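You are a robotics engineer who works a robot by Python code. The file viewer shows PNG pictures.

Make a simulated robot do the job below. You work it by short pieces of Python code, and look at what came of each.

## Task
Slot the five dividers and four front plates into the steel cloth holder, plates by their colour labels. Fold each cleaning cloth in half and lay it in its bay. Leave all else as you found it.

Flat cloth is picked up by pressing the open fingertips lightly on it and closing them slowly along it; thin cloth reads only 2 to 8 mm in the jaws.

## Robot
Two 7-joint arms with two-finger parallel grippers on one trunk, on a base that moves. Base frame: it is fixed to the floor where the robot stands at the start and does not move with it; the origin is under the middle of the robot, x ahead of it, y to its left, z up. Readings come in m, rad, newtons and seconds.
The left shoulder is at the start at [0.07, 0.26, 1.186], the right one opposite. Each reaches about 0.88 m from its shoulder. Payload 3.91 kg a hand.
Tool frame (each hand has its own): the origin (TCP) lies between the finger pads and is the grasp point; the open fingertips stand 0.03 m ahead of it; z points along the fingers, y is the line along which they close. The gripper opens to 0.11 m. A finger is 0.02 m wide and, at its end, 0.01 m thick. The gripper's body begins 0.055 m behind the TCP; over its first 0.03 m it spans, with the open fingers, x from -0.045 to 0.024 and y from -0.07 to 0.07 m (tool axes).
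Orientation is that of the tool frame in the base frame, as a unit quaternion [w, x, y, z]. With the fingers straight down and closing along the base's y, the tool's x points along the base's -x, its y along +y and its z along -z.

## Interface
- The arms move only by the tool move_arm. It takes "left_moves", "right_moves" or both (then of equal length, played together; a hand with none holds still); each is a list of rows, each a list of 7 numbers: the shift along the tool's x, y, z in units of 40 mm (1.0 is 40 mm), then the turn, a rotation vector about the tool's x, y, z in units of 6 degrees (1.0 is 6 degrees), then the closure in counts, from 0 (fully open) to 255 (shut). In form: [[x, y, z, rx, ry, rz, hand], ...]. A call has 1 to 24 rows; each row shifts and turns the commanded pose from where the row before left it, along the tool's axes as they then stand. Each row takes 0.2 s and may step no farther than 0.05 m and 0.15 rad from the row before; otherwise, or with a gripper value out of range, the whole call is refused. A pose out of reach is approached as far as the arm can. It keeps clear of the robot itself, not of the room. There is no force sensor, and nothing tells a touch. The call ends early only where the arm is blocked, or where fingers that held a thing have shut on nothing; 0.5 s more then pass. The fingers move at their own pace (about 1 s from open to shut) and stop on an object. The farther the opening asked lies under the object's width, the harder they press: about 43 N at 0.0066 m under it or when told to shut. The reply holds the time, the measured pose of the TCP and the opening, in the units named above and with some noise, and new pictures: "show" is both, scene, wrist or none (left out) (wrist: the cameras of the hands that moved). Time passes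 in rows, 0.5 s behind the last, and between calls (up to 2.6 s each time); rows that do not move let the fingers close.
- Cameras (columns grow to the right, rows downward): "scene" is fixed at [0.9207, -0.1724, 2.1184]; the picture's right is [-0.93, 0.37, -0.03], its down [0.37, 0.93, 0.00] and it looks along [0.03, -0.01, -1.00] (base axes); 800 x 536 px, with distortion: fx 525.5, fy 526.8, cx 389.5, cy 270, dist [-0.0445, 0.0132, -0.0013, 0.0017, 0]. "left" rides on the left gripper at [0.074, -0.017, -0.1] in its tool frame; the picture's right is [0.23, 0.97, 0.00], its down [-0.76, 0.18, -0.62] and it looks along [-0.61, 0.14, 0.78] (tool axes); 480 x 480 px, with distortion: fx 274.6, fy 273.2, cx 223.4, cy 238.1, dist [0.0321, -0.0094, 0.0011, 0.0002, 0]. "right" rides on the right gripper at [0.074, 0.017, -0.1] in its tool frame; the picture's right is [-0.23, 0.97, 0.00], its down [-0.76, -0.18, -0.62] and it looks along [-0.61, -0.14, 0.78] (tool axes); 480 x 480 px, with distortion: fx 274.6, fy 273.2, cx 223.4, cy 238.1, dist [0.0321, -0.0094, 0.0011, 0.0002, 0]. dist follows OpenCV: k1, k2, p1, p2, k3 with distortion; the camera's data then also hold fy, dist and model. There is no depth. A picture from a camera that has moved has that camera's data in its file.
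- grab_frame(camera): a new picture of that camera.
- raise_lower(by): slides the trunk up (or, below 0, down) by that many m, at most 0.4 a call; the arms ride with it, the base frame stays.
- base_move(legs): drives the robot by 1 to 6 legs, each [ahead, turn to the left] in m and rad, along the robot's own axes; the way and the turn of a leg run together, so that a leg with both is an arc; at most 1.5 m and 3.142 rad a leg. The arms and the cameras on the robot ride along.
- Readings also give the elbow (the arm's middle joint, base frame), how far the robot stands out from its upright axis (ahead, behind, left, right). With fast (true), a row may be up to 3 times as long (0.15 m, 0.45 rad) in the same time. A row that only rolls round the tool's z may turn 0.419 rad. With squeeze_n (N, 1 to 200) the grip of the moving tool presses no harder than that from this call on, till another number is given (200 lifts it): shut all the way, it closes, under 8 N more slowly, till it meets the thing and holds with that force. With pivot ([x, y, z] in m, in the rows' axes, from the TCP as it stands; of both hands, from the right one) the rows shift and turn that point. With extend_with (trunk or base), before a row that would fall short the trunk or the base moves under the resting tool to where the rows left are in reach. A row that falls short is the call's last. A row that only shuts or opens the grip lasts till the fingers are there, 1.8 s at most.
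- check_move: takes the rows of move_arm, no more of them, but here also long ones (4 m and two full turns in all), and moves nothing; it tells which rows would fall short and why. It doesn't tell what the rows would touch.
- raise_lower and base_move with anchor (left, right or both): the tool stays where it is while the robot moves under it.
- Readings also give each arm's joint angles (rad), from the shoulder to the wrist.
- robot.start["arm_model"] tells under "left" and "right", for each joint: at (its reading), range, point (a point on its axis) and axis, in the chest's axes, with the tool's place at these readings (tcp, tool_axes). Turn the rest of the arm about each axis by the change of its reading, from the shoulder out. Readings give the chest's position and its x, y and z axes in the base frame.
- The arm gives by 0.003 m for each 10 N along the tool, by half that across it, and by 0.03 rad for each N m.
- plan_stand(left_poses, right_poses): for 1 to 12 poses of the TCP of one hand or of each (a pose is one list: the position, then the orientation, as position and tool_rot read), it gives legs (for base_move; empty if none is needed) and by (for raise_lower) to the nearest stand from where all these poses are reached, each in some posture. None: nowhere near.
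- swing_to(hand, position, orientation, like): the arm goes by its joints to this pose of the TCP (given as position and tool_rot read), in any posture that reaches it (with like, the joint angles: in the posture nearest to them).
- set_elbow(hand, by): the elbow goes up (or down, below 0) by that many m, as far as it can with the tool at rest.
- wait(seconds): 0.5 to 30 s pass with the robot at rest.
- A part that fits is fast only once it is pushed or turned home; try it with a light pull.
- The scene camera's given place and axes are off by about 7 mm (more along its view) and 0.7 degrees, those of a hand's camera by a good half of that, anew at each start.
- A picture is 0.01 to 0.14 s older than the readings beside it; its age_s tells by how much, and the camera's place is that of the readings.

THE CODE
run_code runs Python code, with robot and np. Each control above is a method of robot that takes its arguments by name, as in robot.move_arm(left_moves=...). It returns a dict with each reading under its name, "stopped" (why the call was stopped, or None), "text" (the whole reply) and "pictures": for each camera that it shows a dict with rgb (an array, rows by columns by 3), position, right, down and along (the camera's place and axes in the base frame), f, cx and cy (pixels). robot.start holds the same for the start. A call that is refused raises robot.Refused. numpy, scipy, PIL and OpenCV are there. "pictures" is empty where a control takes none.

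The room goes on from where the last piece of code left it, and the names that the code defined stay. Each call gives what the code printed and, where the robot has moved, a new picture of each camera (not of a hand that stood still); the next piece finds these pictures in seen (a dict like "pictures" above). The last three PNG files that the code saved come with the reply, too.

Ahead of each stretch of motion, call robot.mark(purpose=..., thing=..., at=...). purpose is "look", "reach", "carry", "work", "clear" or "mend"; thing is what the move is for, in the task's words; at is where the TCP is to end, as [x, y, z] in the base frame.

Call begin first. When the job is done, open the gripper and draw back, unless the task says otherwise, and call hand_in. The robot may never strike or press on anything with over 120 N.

Request:
begin()

```text
The code runs in /workdir/runs/start0.
time: 0.0
left_position: [0.4502, 0.0795, 1.1309]
left_tool_rot: [0.0, 0.0, 1.0, 0.0]
left_opening: 0.11
left_joint angles: [2.63, 0.023, -2.414, 1.936, -0.489, 0.759, -2.838]
left_elbow: [0.276, 0.248, 1.504]
right_position: [0.3872, -0.2428, 1.0437]
right_tool_rot: [0.0, 0.003, 1.0, 0.001]
right_opening: 0.11
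right_joint angles: [2.019, 0.702, -1.649, 2.393, -1.459, 0.387, -3.007]
right_elbow: [0.35, -0.481, 1.317]
trunk travel left (down, up): [-0.696, 0.244]
robot x, y, heading: [-0.003, 0.0017, -0.001]
stands out: [0.5, 0.28, 0.33, 0.55]
chest position: [0.0002, -0.0001, 1.1854]
chest axes: [[1.0, 0.0, -0.0002], [0.0, 1.0, 0.0001], [0.0002, -0.0001, 1.0]]
at 0 s; pictures: scene, right, left
```

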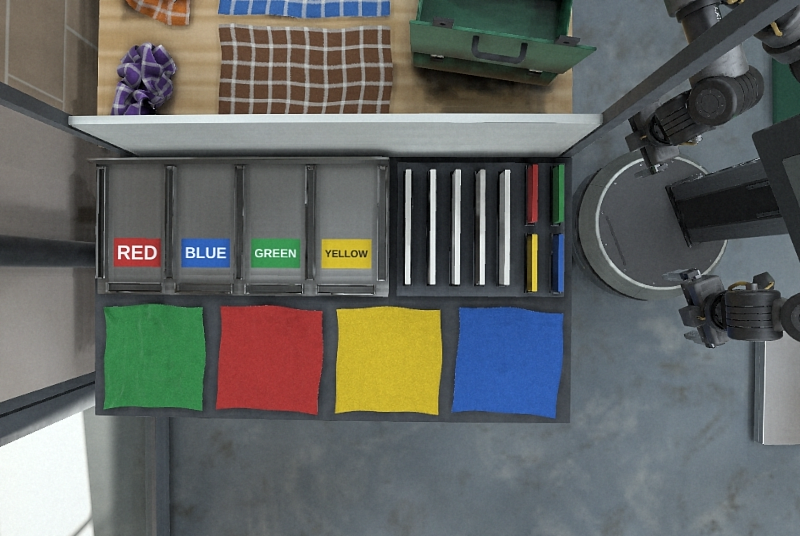

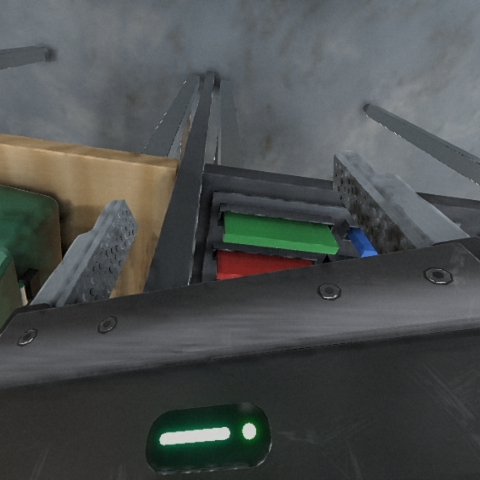

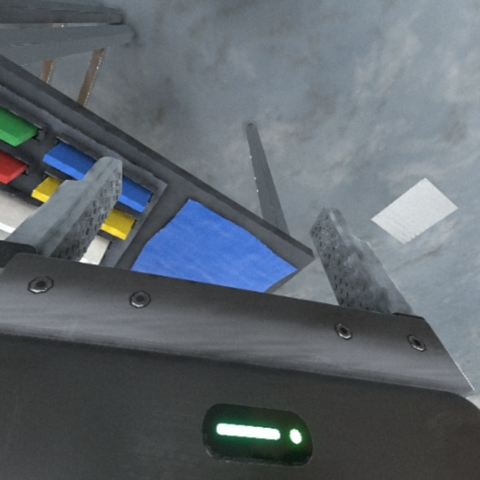

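```python
import cv2, json
from PIL import Image
print(robot.start.keys())
for k,v in robot.start.items():
    if k not in('pictures','text'): print(k,v)
for k,p in robot.start['pictures'].items():
    print(k,{a:b for a,b in p.items() if a!='rgb'})
S=robot.start['pictures']['scene']['rgb']
def crop(img,x0,y0,x1,y1,s,name):
    c=cv2.resize(img[y0:y1,x0:x1],None,fx=s,fy=s,interpolation=cv2.INTER_CUBIC)
    Image.fromarray(c).save(name)
crop(S,80,140,400,310,4,'a.png')
crop(S,380,140,590,310,6,'b.png')
crop(S,0,0,800,536,2,'c.png')
```

```text
dict_keys(['stopped', 'text', 'time', 'left_position', 'left_tool_rot', 'left_opening', 'left_joint angles', 'left_elbow', 'right_position', 'right_tool_rot', 'right_opening', 'right_joint angles', 'right_elbow', 'trunk travel left (down, up)', 'robot x, y, heading', 'stands out', 'chest position', 'chest axes', 'pictures', 'arm_model'])
stopped None
time 0.0
left_position [0.4502, 0.0795, 1.1309]
left_tool_rot [0.0, 0.0, 1.0, 0.0]
left_opening 0.11
left_joint angles [2.63, 0.023, -2.414, 1.936, -0.489, 0.759, -2.838]
left_elbow [0.276, 0.248, 1.504]
right_position [0.3872, -0.2428, 1.0437]
right_tool_rot [0.0, 0.003, 1.0, 0.001]
right_opening 0.11
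right_joint angles [2.019, 0.702, -1.649, 2.393, -1.459, 0.387, -3.007]
right_elbow [0.35, -0.481, 1.317]
trunk travel left (down, up) [-0.696, 0.244]
robot x, y, heading [-0.003, 0.0017, -0.001]
stands out [0.5, 0.28, 0.33, 0.55]
chest position [0.0002, -0.0001, 1.1854]
chest axes [[1.0, 0.0, -0.0002], [0.0, 1.0, 0.0001], [0.0002, -0.0001, 1.0]]
arm_model {'left': {'at': [2.63021, 0.02269, -2.41362, 1.93609, -0.48922, 0.76009, -2.8386], 'range': [[-1.15192, 2.96706], [-0.40143, 2.56563], [-2.56563, 2.56563], [0.03491, 2.51327], [-1.46608, 1.46608], [-2.00713, 2.00713], [-3.00197, 3.00197]], 'point': [[0.0698, 0.1879, 0.0001], [0.0698, 0.2603, 0.0001], [0.1253, 0.2628, 0.099], [0.2753, 0.2482, 0.3191], [0.3989, 0.0955, 0.1918], [0.4499, 0.0796, 0.1356], [0.4499, 0.0796, 0.0806]], 'axis': [[0.0, -1.0, 0.0001], [-0.8721, 0.0, 0.4893], [-0.4891, -0.0227, -0.8719], [0.572, 0.7463, -0.3404], [-0.6921, 0.2164, -0.6886], [0.298, 0.9546, 0.0005], [0.0003, -0.0006, 1.0]], 'slides': [False, False, False, False, False, False, False], 'tcp': [0.4499, 0.0797, -0.0544], 'tool_axes': [[-1.0, -0.0003, 0.0003], [-0.0003, 1.0, 0.0006], [-0.0003, 0.0006, -1.0]]}, 'right': {'at': [2.0197, 0.7011, -1.64986, 2.39285, -1.45944, 0.38729, -3.00738], 'range': [[-1.15192, 2.96706], [-0.40143, 2.56563], [-2.56563, 2.56563], [0.03491, 2.51327], [-1.46608, 1.46608], [-2.00713, 2.00713], [-3.00197, 3.00197]], 'point': [[0.0698, -0.1877, 0.0001], [0.0698, -0.26, 0.0001], [0.148, -0.3333, 0.0378], [0.3493, -0.4805, 0.1321], [0.3577, -0.2468, 0.1203], [0.3868, -0.2429, 0.0485], [0.3868, -0.2428, -0.0065]], 'axis': [[0.0, -1.0, 0.0001], [0.4341, -0.0001, -0.9009], [0.6884, -0.645, 0.3318], [-0.3869, 0.0604, 0.9202], [0.9181, 0.1189, 0.3782], [-0.129, 0.9916, 0.0014], [0.0004, 0.0015, -1.0]], 'slides': [False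, False, False, False, False, False, False], 'tcp': [0.3868, -0.2426, -0.1415], 'tool_axes': [[-1.0, 0.0049, -0.0004], [0.0049, 1.0, 0.0015], [0.0004, 0.0015, -1.0]]}}
scene {'position': array([ 0.9207, -0.1724,  2.1184]), 'right': array([-0.9301,  0.3663, -0.0268]), 'down': array([0.3663, 0.9305, 0.0048]), 'along': array([ 0.0267, -0.0054, -0.9996]), 'f': 525.5, 'cx': 389.5, 'cy': 270.0, 'fy': 526.8, 'dist': array([-0.0445,  0.0132, -0.0013,  0.0017,  0.    ]), 'model': 'radial', 'age_s': 0.056}
right {'position': array([ 0.3138, -0.225 ,  1.1444]), 'right': array([2.322e-01, 9.726e-01, 5.000e-04]), 'down': array([ 0.7607, -0.1819,  0.6231]), 'along': array([ 0.6061, -0.1443, -0.7821]), 'f': 274.6, 'cx': 223.4, 'cy': 238.1, 'fy': 273.2, 'dist': array([ 0.0321, -0.0094,  0.0011,  0.0002,  0.    ]), 'model': 'radial', 'age_s': 0.026}
left {'position': array([0.377 , 0.0626, 1.2315]), 'right': array([-2.273e-01,  9.739e-01, -2.000e-04]), 'down': array([0.762 , 0.178 , 0.6226]), 'along': array([ 0.6064,  0.1414, -0.7825]), 'f': 274.6, 'cx': 223.4, 'cy': 238.1, 'fy': 273.2, 'dist': array([ 0.0321, -0.0094,  0.0011,  0.0002,  0.    ]), 'model': 'radial', 'age_s': 0.027}
at 0 s; pictures: a.png, b.png, c.png
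```

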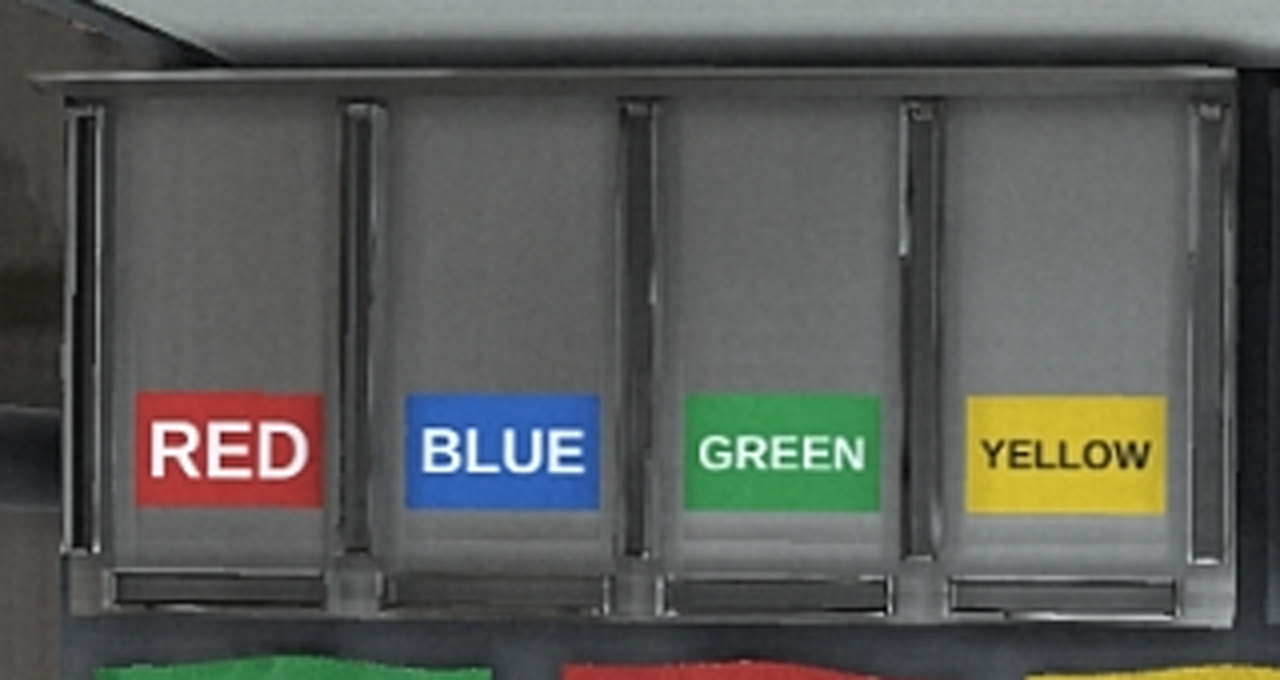

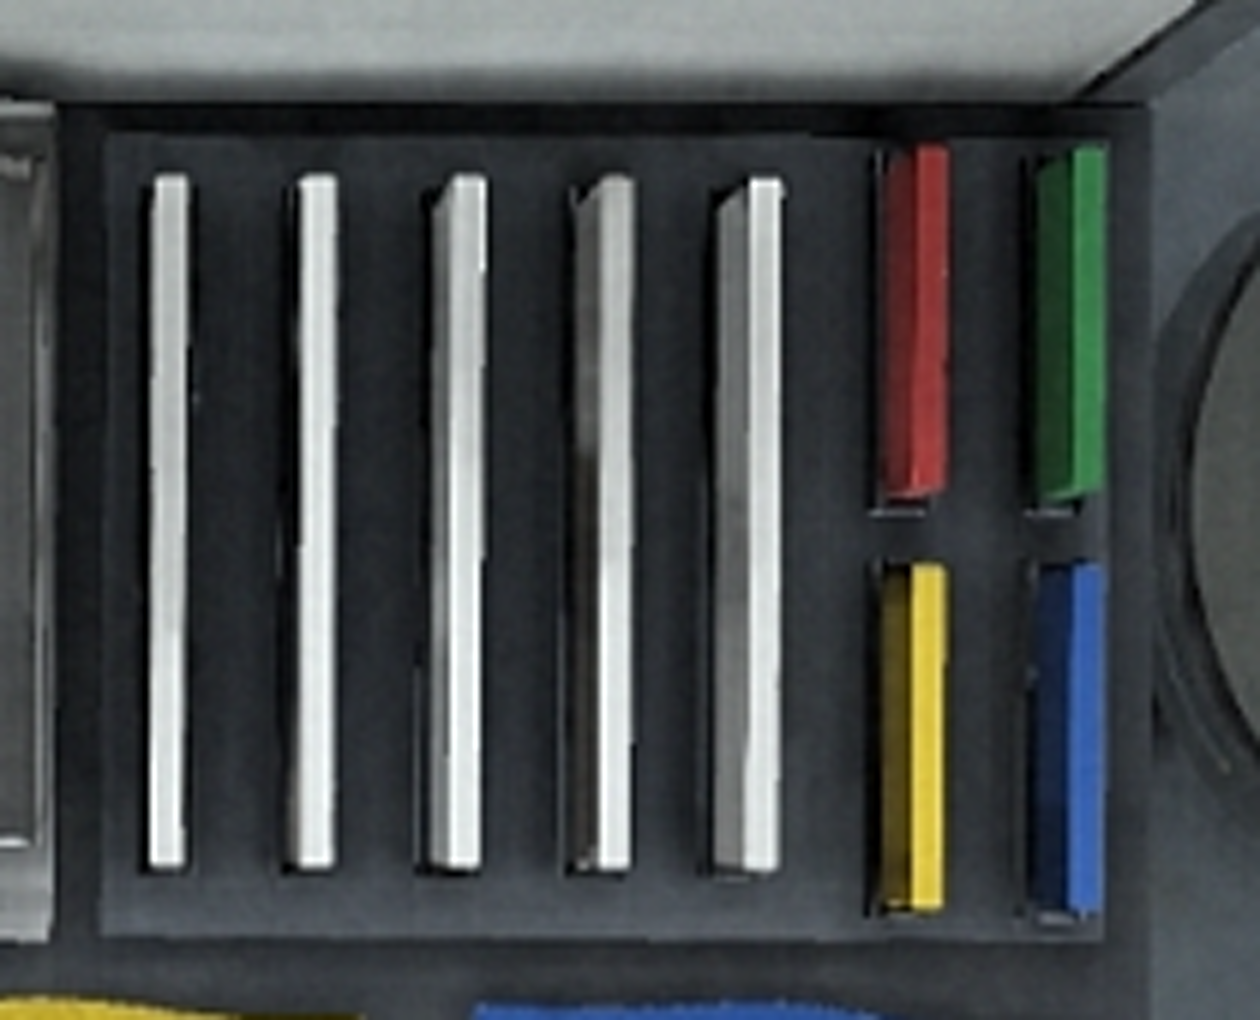

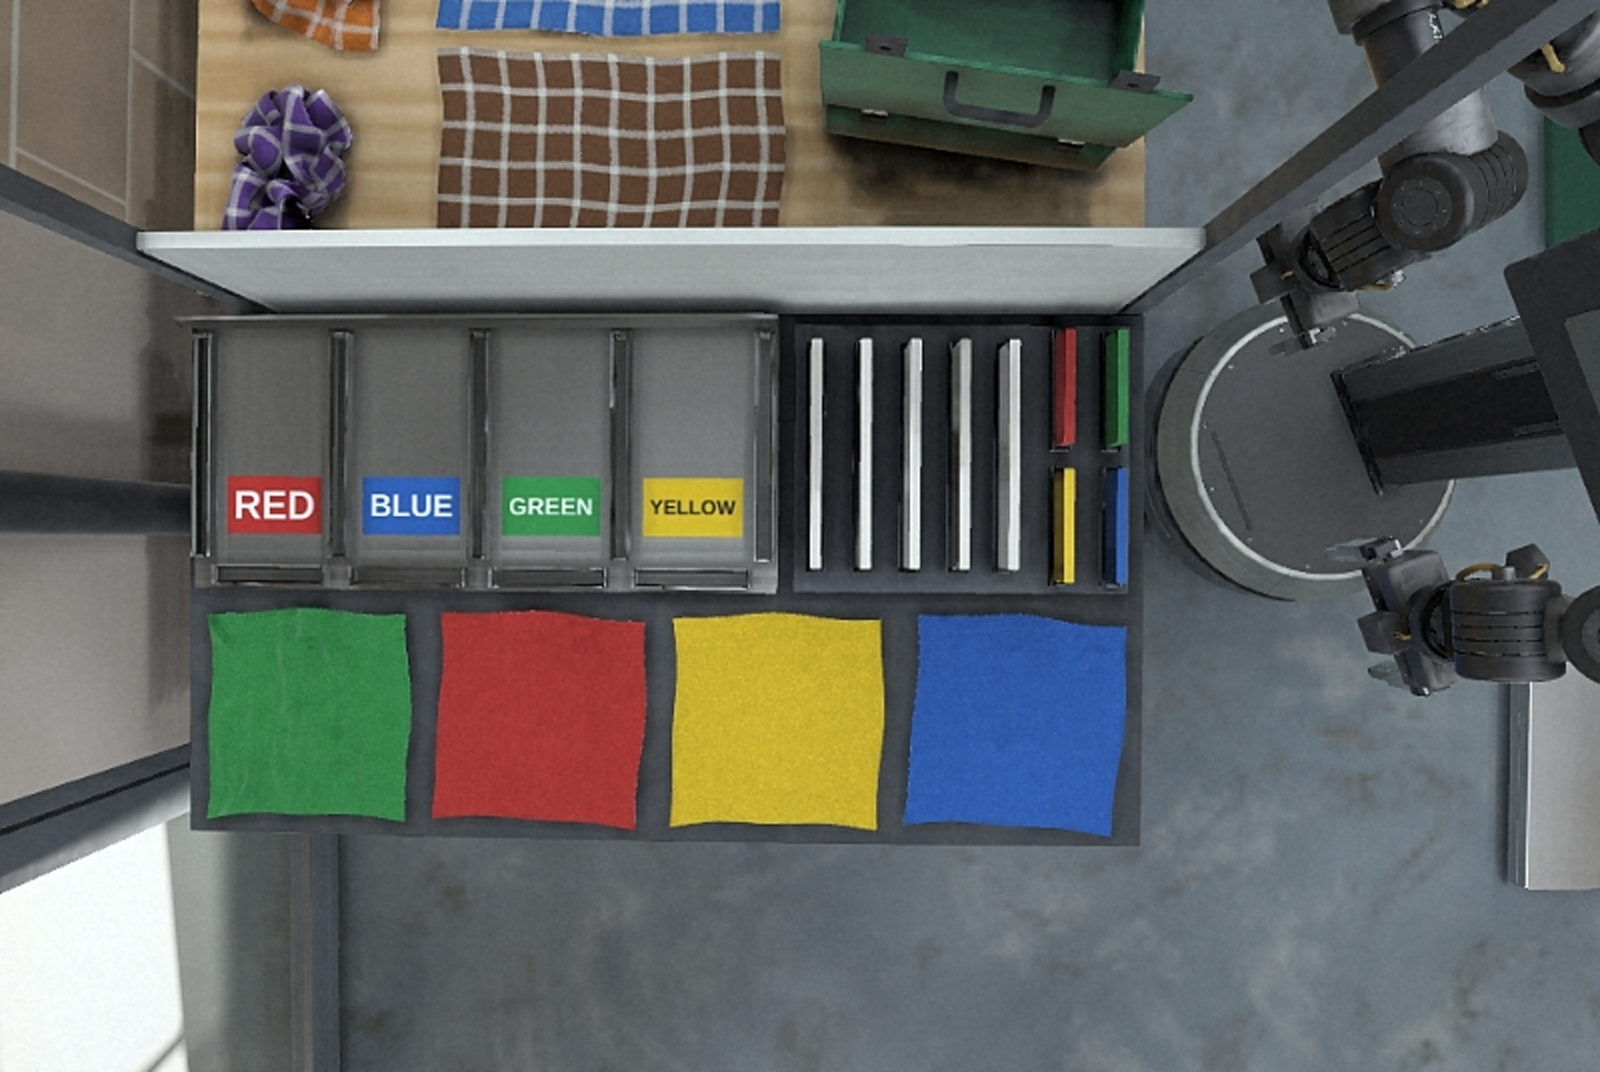

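```python
from scipy.spatial.transform import Rotation as Rot
np.set_printoptions(precision=4,suppress=True,linewidth=160)
def Kof(p): return np.array([[p['f'],0,p['cx']],[0,p['fy'],p['cy']],[0,0,1.]])
def Rof(p):
    R=np.array([p['right'],p['down'],p['along']],float).T
    u,s,vt=np.linalg.svd(R); return u@vt
def ray(p,uv):
    n=cv2.undistortPoints(np.array([[uv]],float),Kof(p),np.array(p['dist'],float))[0,0]
    d=Rof(p)@np.array([n[0],n[1],1.]); return np.array(p['position'],float),d/np.linalg.norm(d)
def onz(p,uv,z):
    o,d=ray(p,uv); return o+d*(z-o[2])/d[2]
def proj(p,X):
    X=np.atleast_2d(X).astype(float); c=(X-p['position'])@Rof(p)
    uv,_=cv2.projectPoints(c,np.zeros(3),np.zeros(3),Kof(p),np.array(p['dist'],float)); return uv[:,0]
def tri(obs):
    A=np.zeros((3,3));b=np.zeros(3);rs=[]
    for p,uv in obs:
        o,d=ray(p,uv);M=np.eye(3)-np.outer(d,d);A+=M;b+=M@o;rs.append((o,M))
    X=np.linalg.solve(A,b); return X,[float(np.linalg.norm(M@(X-o))) for o,M in rs]
P0=robot.start['pictures']
crop(P0['left']['rgb'],0,40,340,320,4,'a.png')
crop(P0['right']['rgb'],140,130,400,300,5,'b.png')
print(tri([(P0['scene'],(563,314)),(P0['left'],(189,199))]))
print(tri([(P0['scene'],(555.5,418)),(P0['left'],(298,268))]))
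print(tri([(P0['scene'],(570,422)),(P0['left'],(314,256))]))
```

```text
(array([0.6056, 0.0654, 0.8555]), [0.005540469929436854, 0.005540469929436789])
(array([0.7136, 0.295 , 0.8491]), [0.004665128055417568, 0.004665128055417567])
(array([0.6836, 0.3187, 0.8407]), [0.006102016008077783, 0.0061020160080778865])
at 0 s; pictures: a.png, b.png
```

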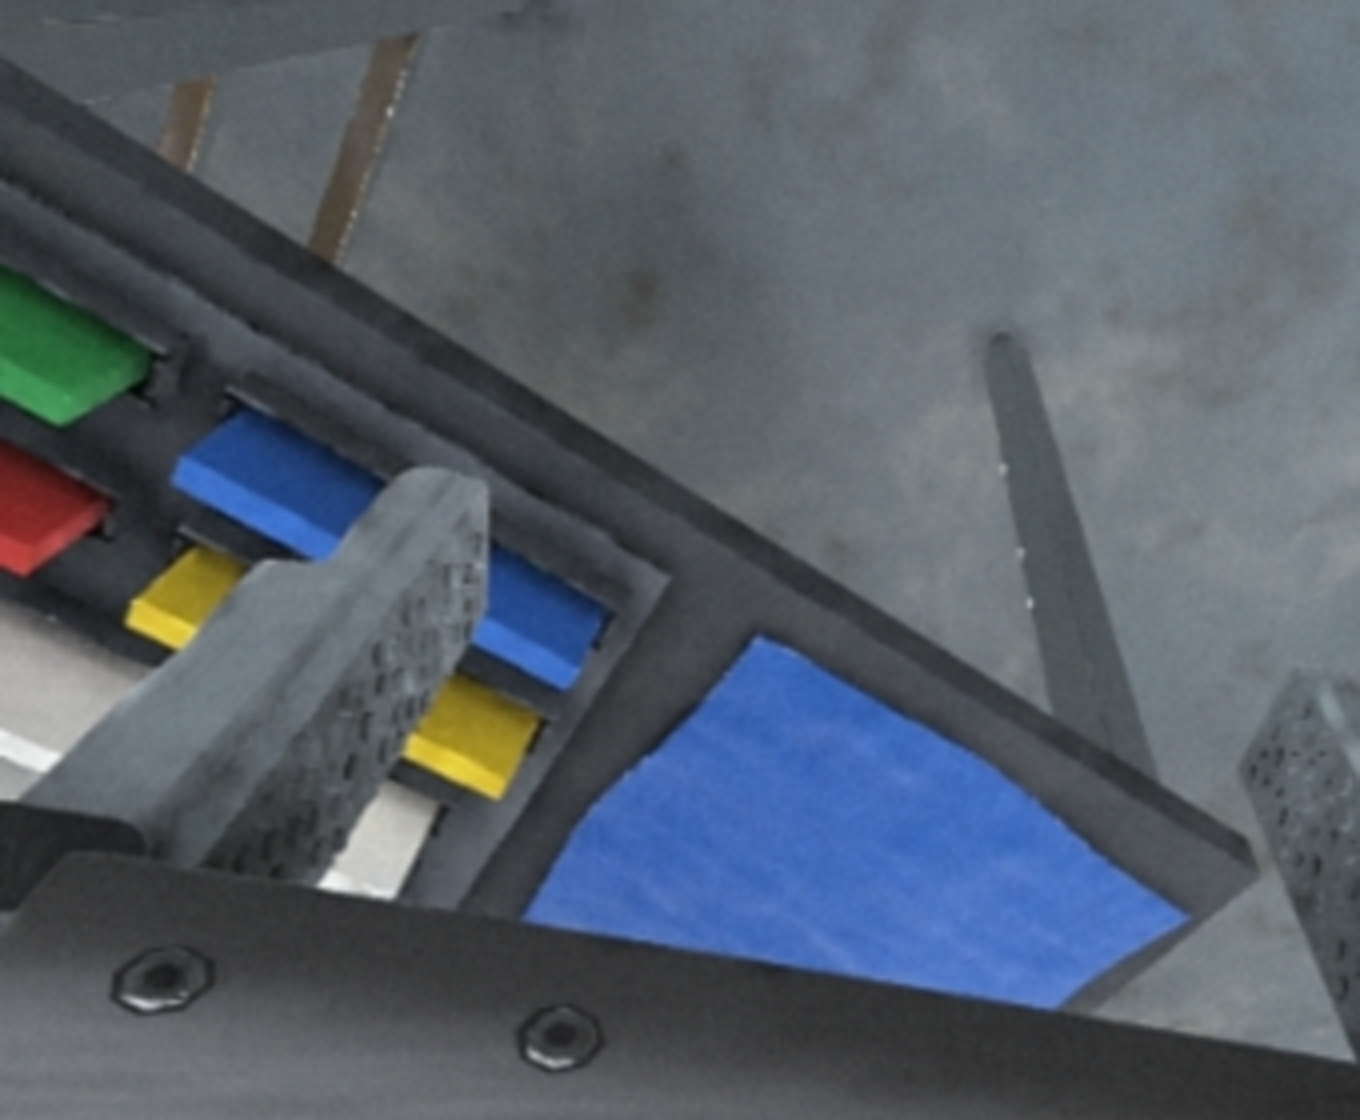

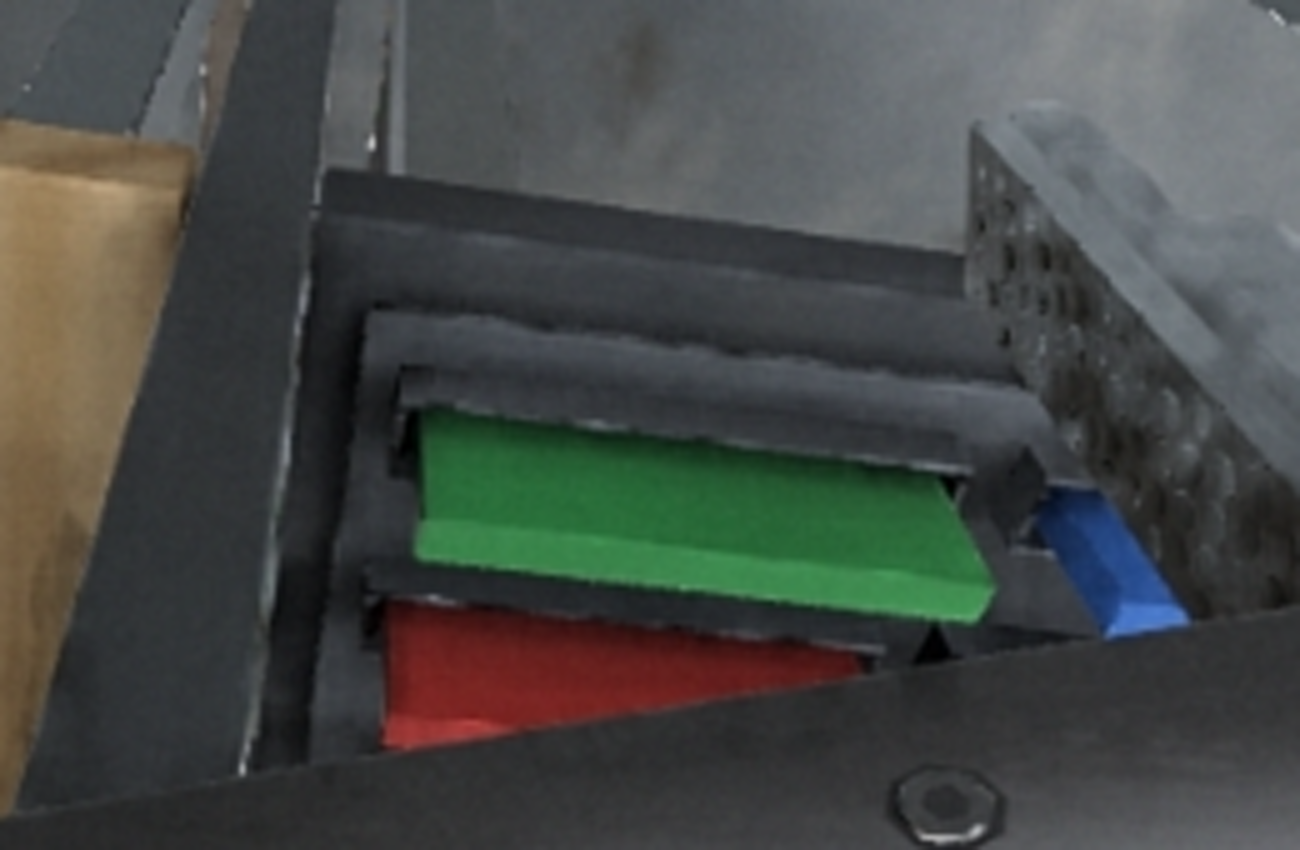

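```python
sc=P0['scene'];L=P0['left'];R_=P0['right']
def s6(x,y): return (380+(x+.5)/6-.5,140+(y+.5)/6-.5)
def s4(x,y): return (80+(x+.5)/4-.5,140+(y+.5)/4-.5)
def l4(x,y): return ((x+.5)/4-.5,40+(y+.5)/4-.5)
def r5(x,y): return (140+(x+.5)/5-.5,130+(y+.5)/5-.5)
print('green top, back, right',tri([(sc,s6(1105,148)),(R_,r5(417,520))]))
print('green top, back, left',tri([(sc,s6(1073,148)),(R_,r5(415,557))]))
print('green top, front, right',tri([(sc,s6(1103,492)),(R_,r5(995,583))]))
print('green top, front, left',tri([(sc,s6(1071,492)),(R_,r5(978,622)),(L,l4(60,425))]))
print('green top, front, left LR',tri([(R_,r5(978,622)),(L,l4(60,425))]))
print('blue top back left',tri([(R_,r5(1105,637)),(L,l4(173,485))]),tri([(sc,s6(1071,565)),(L,l4(173,485))]))
print('blue top front left',tri([(sc,s6(1069,910)),(L,l4(565,690))]))
print('yellow top front left',tri([(sc,s6(912,908)),(L,l4(497,798))]))
print('yellow top back left',tri([(sc,s6(913,565)),(L,l4(125,624))]))
print('div5 top front right',tri([(sc,s6(778,868)),(L,l4(402,880))]))
for nm,uv in dict(FL=(95.5,414.5),FR=(570,422),BR=(571.5,157),BL=(96,157)).items(): print(nm,onz(sc,uv,0.85))
for nm,uv in dict(base=(654,226),box1=(754,342),box2=(762,444),wall=(170,420),wall2=(170,535),b=(400,535),c=(799,535)).items(): print(nm,onz(sc,uv,0.0),onz(sc,uv,0.3))
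```

```text
green top, back, right (array([ 0.4918, -0.2626,  0.9068]), [0.00512354426009128, 0.005123544260091222])
green top, back, left (array([ 0.5028, -0.2665,  0.9056]), [0.004387098576423067, 0.004387098576423002])
green top, front, right (array([ 0.5417, -0.1399,  0.9038]), [0.004400692647768219, 0.004400692647768239])
green top, front, left (array([ 0.5507, -0.146 ,  0.9066]), [0.006146040759562814, 0.0027636635981227956, 0.004061370169638115])
green top, front, left LR (array([ 0.5486, -0.1492,  0.9081]), [0.0006958937498507892, 0.0006958937498508761])
blue top back left (array([ 0.5607, -0.1208,  0.9077]), [0.000530737193570439, 0.0005307371935703303]) (array([ 0.5614, -0.1171,  0.9084]), [0.0033502537930089897, 0.003350253793008984])
blue top front left (array([0.6104, 0.003 , 0.908 ]), [0.005060911090574399, 0.00506091109057439])
yellow top front left (array([ 0.6657, -0.0197,  0.9078]), [0.005059054245302536, 0.005059054245302456])
yellow top back left (array([ 0.617 , -0.1399,  0.9081]), [0.004147336876890122, 0.004147336876889941])
div5 top front right (array([ 0.709 , -0.0531,  0.9158]), [0.004795436878376485, 0.004795436878376623])
FL [ 1.7724 -0.1129  0.85  ]
FR [0.6835 0.3214 0.85  ]
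BR [ 0.4487 -0.2709  0.85  ]
BL [ 1.5328 -0.7077  0.85  ]
base [-0.0741  0.0416  0.    ] [0.0668 0.0113 0.3   ]
box1 [-0.282   0.6246  0.    ] [-0.1116  0.5117  0.3   ]
box2 [-0.1663  1.0236  0.    ] [-0.0124  0.8542  0.3   ]
wall [2.0509 0.0598 0.    ] [1.8909 0.027  0.3   ]
wall2 [2.2362 0.5076 0.    ] [2.0499 0.4113 0.3   ]
b [1.3346 0.8381 0.    ] [1.276 0.695 0.3  ]
c [-0.1765  1.4301  0.    ] [-0.0211  1.2031  0.3   ]
at 0 s; pictures: none, as the robot has not moved
```

```python
FR=onz(sc,(570,422),0.85);FL=onz(sc,(95.5,414.5),0.85)
ey=FL-FR;ey/=np.linalg.norm(ey);ex=np.cross(ey,[0,0,1.])
RT=np.array([ex,ey,[0,0,1]]).T; OT=np.array([FR[0],FR[1],0])
def T(w): return (np.asarray(w,float)-OT)@RT
def W(t): return np.asarray(t,float)@RT.T+OT
YAW=np.arctan2(ex[1],ex[0]);print(np.degrees(YAW),T([0,0,0]))
for uv in [(372,220),(425,178),(458,208),(405,243)]: print('paper',T(onz(L,uv,0)),T(onz(L,uv,0.1)))
print('leg',T(onz(L,(250,124),0)),'post',T(onz(R_,(210,73),0)),T(onz(R_,(190,78),0)),T(onz(R_,(226,80),0)),T(onz(R_,(368,105),0)))
for uv in [(754,342),(754,442),(772,62),(772,118),(170,420),(170,535),(155,420),(155,535),(400,535),(799,535)]: print(uv,T(onz(sc,uv,0)))
for uv in [(667,186),(689,247),(700,175)]: print('col',[onz(sc,uv,z) for z in(.2,.3,.4)])
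for uv in [(752,133),(785,215)]: print('chest',[onz(sc,uv,z) for z in(1.0,1.1,1.2,1.3,1.4)])
print(T(robot.start['right_elbow']),T(robot.start['right_position']))
for nm,pts,z in [('div',[s6(172,175),s6(167,868),s6(318,175),s6(316,868),s6(468,175),s6(463,868),s6(616,177),s6(613,868),s6(765,178),s6(761,870)],0.916),
  ('plates',[s6(932,146),s6(929,490),s6(929,565),s6(927,908),s6(1089,148),s6(1087,492),s6(1087,565),s6(1085,910)],0.908),
  ('grooves',[s4(85,108),s4(82,550),s4(362,105),s4(356,552),s4(638,103),s4(634,556),s4(922,103),s4(918,558),s4(1210,103),s4(1207,562)],0.87),
  ('front',[s4(112,587),s4(328,588),s4(385,590),s4(608,592),s4(664,594),s4(890,595),s4(950,596),s4(1178,598)],0.87),
  ('cloth',[(104,307),(203,307),(202,410),(104,409),(221,306),(322,311),(317,414),(216,409),(336,309),(440,310),(438,414),(335,413),(459,307),(563,314),(555,418),(452,411)],0.853)]:
    print(nm);print(np.array([T(onz(sc,u,z)) for u in pts]))
crop(S,560,0,800,460,3,'a.png');crop(S,0,0,240,536,2,'b.png');crop(L['rgb'],340,140,480,280,6,'c.png')
```

```text
-111.74523774076226 [ 0.5518 -0.5158  0.    ]
paper [-0.792   0.0529  0.    ] [-0.6989  0.0333  0.1   ]
paper [-0.7889 -0.2454  0.    ] [-0.6961 -0.2408  0.1   ]
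paper [-1.0872 -0.2451  0.    ] [-0.9702 -0.2405  0.1   ]
paper [-1.0812  0.0479  0.    ] [-0.9646  0.0287  0.1   ]
leg [0.0597 0.0344 0.    ] post [0.6693 0.0172 0.    ] [0.739  0.0431 0.    ] [0.6094 0.0304 0.    ] [0.0622 0.0374 0.    ]
(754, 342) [ 0.0761 -1.0091  0.    ]
(754, 442) [-0.3291 -1.0167  0.    ]
(772, 62) [ 1.2022 -1.0769  0.    ]
(772, 118) [ 0.9763 -1.0762  0.    ]
(170, 420) [-0.2636  1.367   0.    ]
(170, 535) [-0.7481  1.3732  0.    ]
(155, 420) [-0.2652  1.4311  0.    ]
(155, 535) [-0.7505  1.4377  0.    ]
(400, 535) [-0.7211  0.4133  0.    ]
(799, 535) [-0.7111 -1.2095  0.    ]
col [array([-0.0774, -0.0961,  0.2   ]), array([-0.0254, -0.1001,  0.3   ]), array([ 0.0266, -0.1041,  0.4   ])]
col [array([-0.0712,  0.1392,  0.2   ]), array([-0.0195,  0.1229,  0.3   ]), array([0.0322, 0.1067, 0.4   ])]
col [array([-0.2043, -0.0891,  0.2   ]), array([-0.1457, -0.0935,  0.3   ]), array([-0.087 , -0.0978,  0.4   ])]
chest [array([ 0.1285, -0.166 ,  1.    ]), array([ 0.1993, -0.1666,  1.1   ]), array([ 0.2701, -0.1671,  1.2   ]), array([ 0.341 , -0.1677,  1.3   ]), array([ 0.4118, -0.1683,  1.4   ])]
chest [array([0.1267, 0.0215, 1.    ]), array([0.1977, 0.0042, 1.1   ]), array([ 0.2687, -0.0132,  1.2   ]), array([ 0.3397, -0.0305,  1.3   ]), array([ 0.4107, -0.0478,  1.4   ])]
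[ 0.8689 -0.0125  1.317 ] [ 0.6339 -0.0662  1.0437]
div
[[0.5961 0.3937 0.916 ]
 [0.3326 0.3944 0.916 ]
 [0.596  0.3381 0.916 ]
 [0.3329 0.3377 0.916 ]
 [0.596  0.2812 0.916 ]
 [0.3332 0.2819 0.916 ]
 [0.5953 0.2251 0.916 ]
 [0.3334 0.225  0.916 ]
 [0.595  0.1686 0.916 ]
 [0.3329 0.1689 0.916 ]]
plates
[[0.6089 0.1034 0.908 ]
 [0.4777 0.1041 0.908 ]
 [0.4491 0.104  0.908 ]
 [0.3184 0.104  0.908 ]
 [0.6083 0.0436 0.908 ]
 [0.4771 0.0439 0.908 ]
 [0.4493 0.0438 0.908 ]
 [0.3179 0.0437 0.908 ]]
grooves
[[0.6134 1.1454 0.87  ]
 [0.3436 1.1462 0.87  ]
 [0.6139 0.9706 0.87  ]
 [0.3435 0.9731 0.87  ]
 [0.614  0.8001 0.87  ]
 [0.3422 0.8013 0.87  ]
 [0.6132 0.6278 0.87  ]
 [0.342  0.6289 0.87  ]
 [0.6128 0.4555 0.87  ]
 [0.3406 0.456  0.87  ]]
front
[[0.3211 1.127  0.87  ]
 [0.3216 0.9906 0.87  ]
 [0.3207 0.955  0.87  ]
 [0.3205 0.8172 0.87  ]
 [0.3195 0.7829 0.87  ]
 [0.3199 0.6457 0.87  ]
 [0.3195 0.6096 0.87  ]
 [0.3191 0.4731 0.87  ]]
cloth
[[0.2693 1.1464 0.853 ]
 [0.2719 0.8943 0.853 ]
 [0.0185 0.8978 0.853 ]
 [0.0152 1.1483 0.853 ]
 [0.2748 0.8492 0.853 ]
 [0.2648 0.6004 0.853 ]
 [0.014  0.6124 0.853 ]
 [0.0217 0.8626 0.853 ]
 [0.2699 0.5663 0.853 ]
 [0.2692 0.3153 0.853 ]
 [0.018  0.3187 0.853 ]
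 [0.0172 0.5684 0.853 ]
 [0.2766 0.2698 0.853 ]
 [0.261  0.0207 0.853 ]
 [0.0104 0.0372 0.853 ]
 [0.0256 0.285  0.853 ]]
at 0 s; pictures: a.png, b.png, c.png
```

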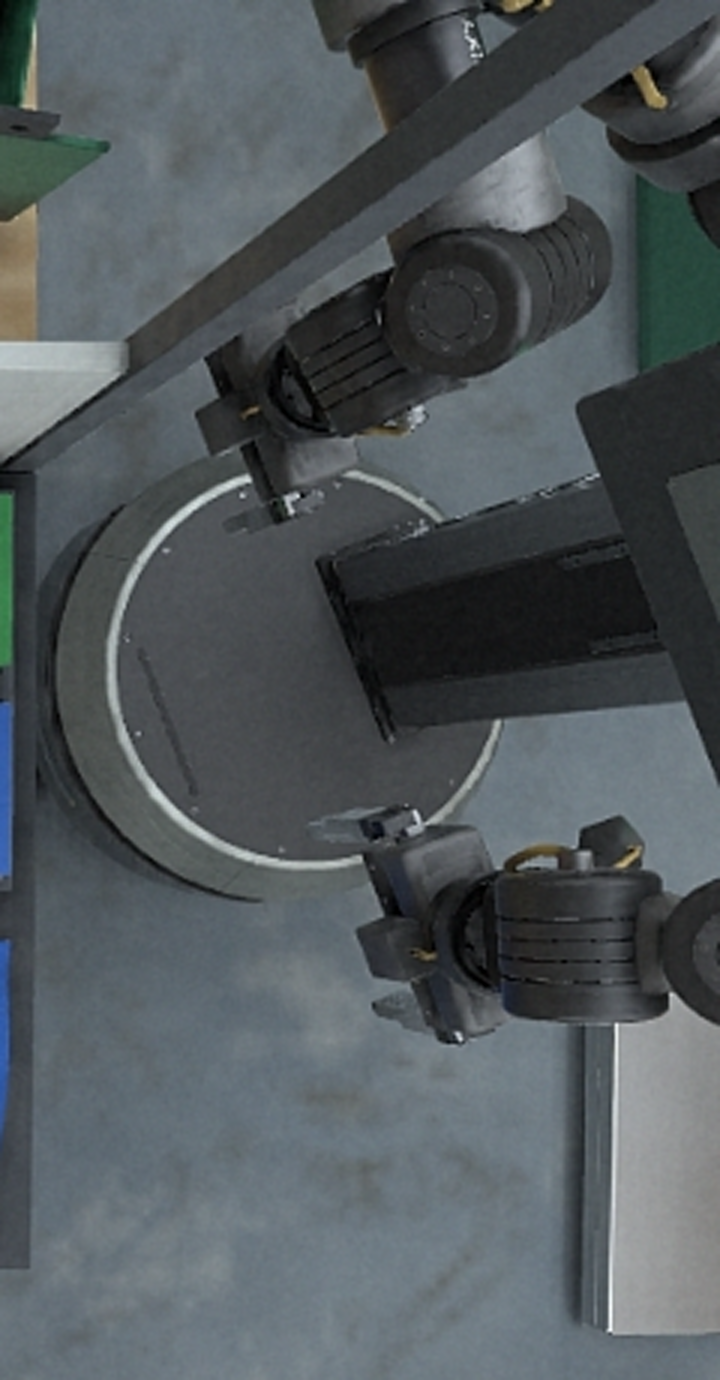

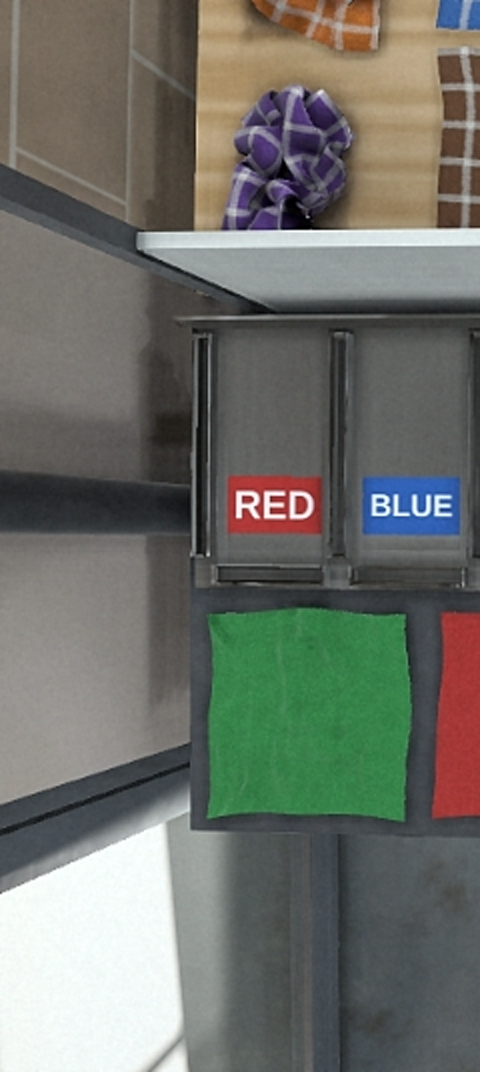

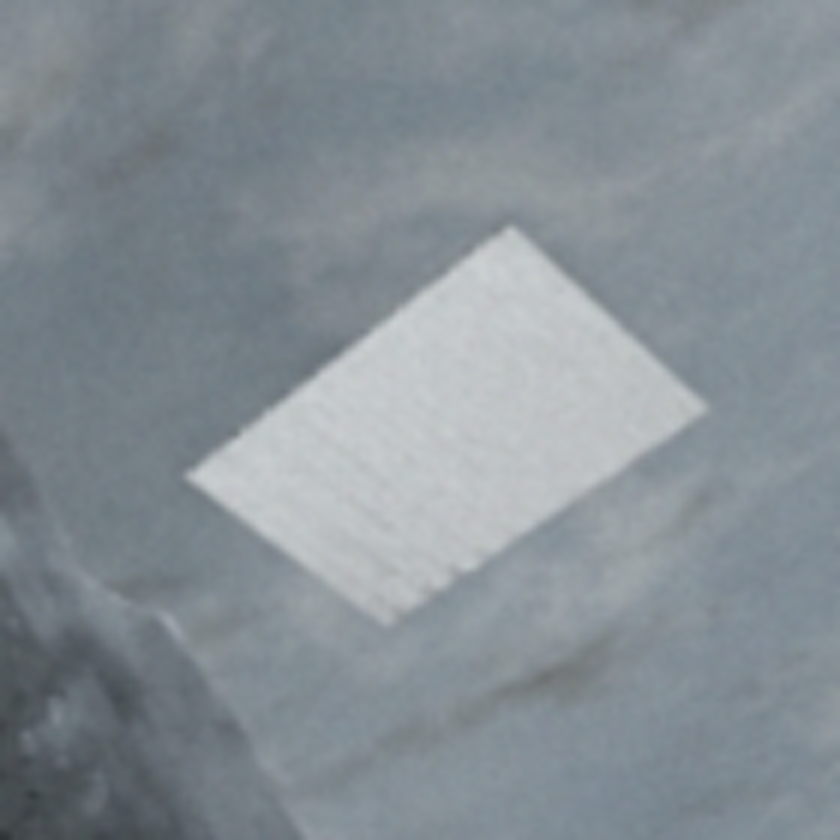

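```python
from scipy.optimize import least_squares
AM=robot.start['arm_model']
def rv(v): return Rot.from_rotvec(v).as_matrix()
def fk(hand,q):
    m=AM[hand];R=np.eye(3);t=np.zeros(3);pts=[]
    for i in range(7):
        a=np.array(m['axis'][i]);a=a/np.linalg.norm(a);p=np.array(m['point'][i])
        pts.append(R@p+t)
        Ri=rv(a*(q[i]-m['at'][i]));t=R@(p-Ri@p)+t;R=R@Ri
    return R@np.array(m['tcp'])+t,R@np.array(m['tool_axes']).T,np.array(pts)
def Rz(d): return rv([0,0,np.radians(d)])
def Ry(d): return rv([0,np.radians(d),0])
def Rx(d): return rv([np.radians(d),0,0])
DOWN=np.diag([-1.,1,-1])
def ik(hand,p,R,stand,q0=None,w=0.002):
    # stand=(X,Y,heading deg,chest z) in table frame
    Rc=Rz(stand[2]);c=np.array([stand[0],stand[1],stand[3]])
    pc=Rc.T@(np.array(p)-c);Rt=Rc.T@R
    rg=np.array(AM[hand]['range']);mid=rg.mean(1);hw=(rg[:,1]-rg[:,0])/2
    def f(q):
        a,b,_=fk(hand,q)
        return np.r_[a-pc,0.3*Rot.from_matrix(b@Rt.T).as_rotvec(),w*((q-mid)/hw)**3]
    best=None
    for s in ([q0] if q0 is not None else [[1.5,0.7,-1.0,1.3,-0.5,1.0,j] for j in(-2.5,0,2.5)]):
        r=least_squares(f,np.clip(s,rg[:,0]+1e-3,rg[:,1]-1e-3),bounds=(rg[:,0],rg[:,1]),max_nfev=60)
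        if best is None or r.cost<best.cost: best=r
    e=f(best.x)
    return best.x,np.linalg.norm(e[:6]),fk(hand,best.x)[2]@Rc.T+c
for st in [(-0.14,0.70,55,1.186),(-0.14,0.62,70,1.186)]:
    print(st)
    for nm,p,y in [('d1',(0.465,0.394,0.91),0),('d5',(0.465,0.169,0.91),0),('g1',(0.478,1.146,0.91),0),('g3',(0.478,0.8,0.91),0),('g5',(0.478,0.456,0.91),0),('green',(0.543,0.044,0.9),0),('red',(0.543,0.104,0.9),0),('blue',(0.384,0.044,0.9),0),('fr',(0.32,1.06,0.9),90),('fy',(0.32,0.54,0.9),90),('fy-',(0.32,0.54,0.9),-90)]:
        q,e,pts=ik('right',p,Rz(y)@DOWN,st);print(nm,q.round(2),round(e,4),pts[3].round(2))
```

```text
(-0.14, 0.7, 55, 1.186)
d1 [ 0.73  2.19 -1.51  2.01 -0.79  0.16  2.42] 0.0 [0.3  0.32 1.33]
d5 [ 0.97  2.22 -1.94  1.32 -0.77  0.54  1.79] 0.0 [0.27 0.28 1.29]
g1 [ 1.69  0.03 -2.57  0.56 -0.99  0.87 -3.  ] 0.0063 [0.33 0.92 1.21]
g3 [ 1.98  1.09 -2.21  1.97 -1.25  0.07 -2.92] 0.0 [0.49 0.58 1.25]
g5 [ 0.63  2.11 -1.32  2.07 -0.85  0.11  2.6 ] 0.0 [0.34 0.34 1.33]
green [ 1.2   1.91 -2.57  0.56 -0.42  1.03  1.86] 0.0366 [0.35 0.31 1.2 ]
red [ 1.11  1.86 -2.48  0.6  -0.45  1.06  1.9 ] 0.0001 [0.36 0.32 1.2 ]
blue [ 1.29  2.23 -2.24  0.78 -0.97  0.72  1.26] 0.0 [0.25 0.26 1.23]
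fr [ 1.8   0.31 -2.08  1.59 -1.13  0.21  2.23] 0.0 [0.39 0.85 1.26]
fy [-0.38  2.25 -1.09  2.51 -0.   -0.26  1.25] 0.0356 [0.42 0.51 1.38]
fy- [-0.38  2.25 -1.09  2.51 -0.   -0.26 -1.89] 0.0355 [0.42 0.51 1.38]
(-0.14, 0.62, 70, 1.186)
d1 [-0.    2.23 -1.87  2.09  0.24  0.16  2.64] 0.0 [0.42 0.48 1.39]
d5 [ 1.01  2.46 -2.2   1.45 -0.6   0.53  1.91] 0.0 [0.29 0.28 1.32]
g1 [ 1.69  0.26 -2.57  0.54 -1.02  0.85 -3.  ] 0.0081 [0.33 0.92 1.2 ]
g3 [ 2.    1.35 -2.14  1.99 -1.4   0.02 -2.87] 0.0 [0.51 0.57 1.22]
g5 [ 0.75  2.29 -1.63  2.14 -0.71  0.09  2.67] 0.0 [0.36 0.35 1.35]
green [ 1.39  2.18 -2.57  0.54 -0.75  0.95  1.57] 0.0303 [0.36 0.3  1.2 ]
red [ 1.33  2.15 -2.44  0.63 -0.85  0.9   1.56] 0.0001 [0.37 0.3  1.21]
blue [ 1.33  2.56 -2.25  0.94 -0.98  0.62  1.29] 0.0 [0.24 0.24 1.24]
fr [ 1.81  0.53 -2.1   1.56 -1.16  0.21  2.24] 0.0 [0.4  0.85 1.25]
fy [-0.09  2.17 -1.46  2.51 -0.   -0.26  1.28] 0.0496 [0.44 0.5  1.37]
fy- [-0.09  2.17 -1.46  2.51 -0.   -0.26 -1.86] 0.0496 [0.44 0.5  1.37]
at 0 s; pictures: none, as the robot has not moved
```

```python
FAR=np.diag([1.,-1,-1])  # fingers down, camera on the far side
def RP(yaw=0,pitch=20,roll=0): return Rz(yaw)@Rx(roll)@Ry(-pitch)@FAR
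print(RP())
for st,lst in [((-0.14,0.70,52,1.186),[('d1',(0.465,0.394,0.91),0),('d5',(0.465,0.169,0.91),0),('g1',(0.478,1.146,0.91),0),('g1h',(0.478,1.146,1.0),0),('g2',(0.478,0.97,0.91),0),('g3',(0.478,0.8,0.91),0),('g4',(0.478,0.63,0.91),0),('g5',(0.478,0.456,0.91),0)]),
   ((-0.14,0.70,28,1.186),[('d5',(0.465,0.169,0.91),0),('g2',(0.478,0.97,0.91),0),('g3',(0.478,0.8,0.91),0),('g4',(0.478,0.63,0.91),0),('g5',(0.478,0.456,0.91),0),('green',(0.543,0.044,0.9),0),('red',(0.543,0.104,0.9),0),('blue',(0.384,0.044,0.9),0),('fr',(0.32,1.06,0.9),90),('fb',(0.32,.886,0.9),90),('fg',(0.32,.714,0.9),90),('fy',(0.32,0.54,0.9),90),('fy-',(0.32,0.54,0.9),-90)])]:
    print(st)
    for nm,p,y in lst:
        q,e,pts=ik('right',p,RP(y),st);print(nm,q.round(2),round(e,4),pts[3].round(2))
def drive(s,legs,n=20):
    out=[];x,y,h=s
    for d,th in legs:
        for i in range(n):
            h2=h+th/n;m=(h+h2)/2;x+=d/n*np.cos(m);y+=d/n*np.sin(m);h=h2;out.append((x,y,h))
    return np.array(out)
s0=(0.552,-0.516,-YAW)
legs=[[-0.15,0],[-0.07,0.5],[0.10,0.45],[0.62,0],[0.80,-1.42],[0.25,-0.15]]
tr=drive(s0,legs)
print(tr[19::20]*[1,1,57.3])
def rel(tr,p): return tr[:,:2]+np.c_[p[0]*np.cos(tr[:,2])-p[1]*np.sin(tr[:,2]),p[0]*np.sin(tr[:,2])+p[1]*np.cos(tr[:,2])]
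for nm,p in dict(elbow=(0.35,-0.481),fore=(0.354,-0.36),wr=(0.387,-0.243)).items(): print(nm,np.linalg.norm(rel(tr,p)-[0.67,0.02],axis=1)[20:].min())
print('leg',np.linalg.norm(tr[:,:2]-[0.06,0.035],axis=1).min(),'box',np.linalg.norm(tr[:,:2]-[0.076,-1.01],axis=1).min(),tr[:,1].min(),tr[:,0].min())
```

```text
[[ 0.9397  0.      0.342 ]
 [ 0.     -1.      0.    ]
 [ 0.342   0.     -0.9397]]
(-0.14, 0.7, 52, 1.186)
d1 [ 0.16  2.24 -1.57  2.22  0.06 -0.25 -0.69] 0.0 [0.34 0.37 1.39]
d5 [ 0.59  2.2  -2.2   1.6   0.26  0.29 -0.92] 0.0 [0.28 0.3  1.34]
g1 [ 1.14 -0.   -0.18  0.71 -1.01 -1.72 -1.15] 0.0 [0.32 0.88 1.06]
g1h [ 1.83 -0.09 -2.46  0.63 -1.23  0.53  0.08] 0.0001 [0.29 0.92 1.26]
g2 [ 1.87  0.47 -2.23  1.64 -1.2  -0.08  0.47] 0.0 [0.43 0.77 1.27]
g3 [ 1.98  0.89 -2.3   2.15 -1.27 -0.3   0.53] 0.0 [0.48 0.61 1.27]
g4 [-0.45  2.05 -0.14  2.38 -0.89 -0.45  0.2 ] 0.0 [0.44 0.47 1.33]
g5 [ 0.65  2.13 -1.39  2.28 -0.62 -0.35 -0.52] 0.0 [0.31 0.31 1.33]
(-0.14, 0.7, 28, 1.186)
d5 [ 0.5   1.95 -1.16  1.7  -0.59  0.1  -1.1 ] 0.0 [0.18 0.16 1.29]
g2 [ 1.71 -0.15 -2.09  0.94 -1.22  0.08  0.05] 0.0 [0.33 0.75 1.22]
g3 [ 1.85  0.3  -2.15  1.7  -1.15 -0.13  0.29] 0.0 [0.4  0.59 1.27]
g4 [ 1.89  0.77 -2.17  2.06 -1.19 -0.31  0.16] 0.0 [0.41 0.42 1.26]
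g5 [ 1.81  1.34 -1.96  2.13 -1.3  -0.36 -0.33] 0.0 [0.31 0.24 1.2 ]
green [-0.34  1.74 -0.49  0.88 -0.54  0.59 -1.34] 0.0 [0.26 0.19 1.22]
red [ 0.01  1.77 -0.68  1.17 -0.63  0.37 -1.28] 0.0 [0.24 0.18 1.24]
blue [ 0.23  2.03 -1.59  1.51  0.1   0.36 -1.06] 0.0 [0.18 0.18 1.32]
fr [ 1.62 -0.1  -1.82  1.24 -1.01  0.03 -1.28] 0.0 [0.34 0.74 1.2 ]
fb [ 1.68  0.34 -1.86  1.94 -0.99 -0.17 -1.09] 0.0 [0.41 0.59 1.22]
fg [ 1.67  0.8  -1.88  2.35 -1.03 -0.26 -1.19] 0.0 [0.41 0.41 1.21]
fy [ 1.47  1.42 -1.63  2.48 -1.13 -0.12 -1.65] 0.0 [0.29 0.22 1.18]
fy- [ 1.98  0.62 -2.4   2.42 -1.24  0.    2.11] 0.0 [0.41 0.47 1.29]
[[  0.6076  -0.6553 111.7535]
 [  0.6484  -0.7113 140.4035]
 [  0.5598  -0.6667 166.1885]
 [ -0.0423  -0.5186 166.1885]
 [ -0.4688   0.0795  84.8225]
 [ -0.4277   0.3258  76.2275]]
elbow 0.13175998028622563
fore 0.21037908306898406
wr 0.22737410432821098
leg 0.5306801903666868 box 0.4491668128122421 -0.7113214266702348 -0.47101008252073584
at 0 s; pictures: none, as the robot has not moved
```

```python
legs=[[-0.19,0],[-0.04,0.5],[0.10,0.45],[0.62,0],[0.80,-1.42],[0.22,-0.15]]
tr=drive(s0,legs)
print(tr[19::20]*[1,1,57.3])
for nm,p in dict(elbow=(0.35,-0.481),fore=(0.354,-0.36),wr=(0.387,-0.243)).items(): print(nm,np.linalg.norm(rel(tr,p)-[0.67,0.02],axis=1)[20:].min())
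e=rel(tr,(0.387,-0.243))[-1]
robot.mark(purpose='reach',thing='dividers (drive to the front of the table)',at=W([e[0],e[1],1.044]).tolist())
LAST=r=robot.base_move(legs=legs)
print(r['text'])
def base(r):
    c=T(r['chest position']);a=RT.T@np.array(r['chest axes'][0]);return (c[0],c[1],np.degrees(np.arctan2(a[1],a[0])),c[2])
print(base(r))
```

```text
[[  0.6224  -0.6925 111.7535]
 [  0.6457  -0.7245 140.4035]
 [  0.5571  -0.6799 166.1885]
 [ -0.0449  -0.5318 166.1885]
 [ -0.4715   0.0663  84.8225]
 [ -0.4353   0.2831  76.2275]]
elbow 0.14516482625079694
fore 0.23202388155899295
wr 0.2634734454952532
time: 13.1
left_position: [1.4999, 0.4101, 1.131]
left_tool_rot: [0.0, 0.309, 0.951, 0.0]
left_opening: 0.11
left_joint angles: [2.628, 0.023, -2.412, 1.936, -0.492, 0.759, -2.84]
left_elbow: [1.459, 0.648, 1.504]
right_position: [1.2589, 0.1866, 1.0442]
right_tool_rot: [0.0, 0.312, 0.95, 0.001]
right_opening: 0.11
right_joint angles: [2.018, 0.702, -1.648, 2.393, -1.461, 0.387, -3.007]
right_elbow: [1.089, 0.016, 1.317]
trunk travel left (down, up): [-0.696, 0.244]
robot x, y, heading: [1.0908, 0.6089, -0.63]
stands out: [0.5, 0.28, 0.33, 0.55]
chest position: [1.089, 0.6107, 1.1855]
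chest axes: [[0.8083, -0.5887, 0.0007], [0.5887, 0.8083, -0.0001], [-0.0005, 0.0005, 1.0]]
cut short: leg 5
(np.float64(-0.4189052027817131), np.float64(0.26948440378765093), np.float64(75.67868675223343), np.float64(1.1855))
at 13 s; pictures: scene, right, left
```

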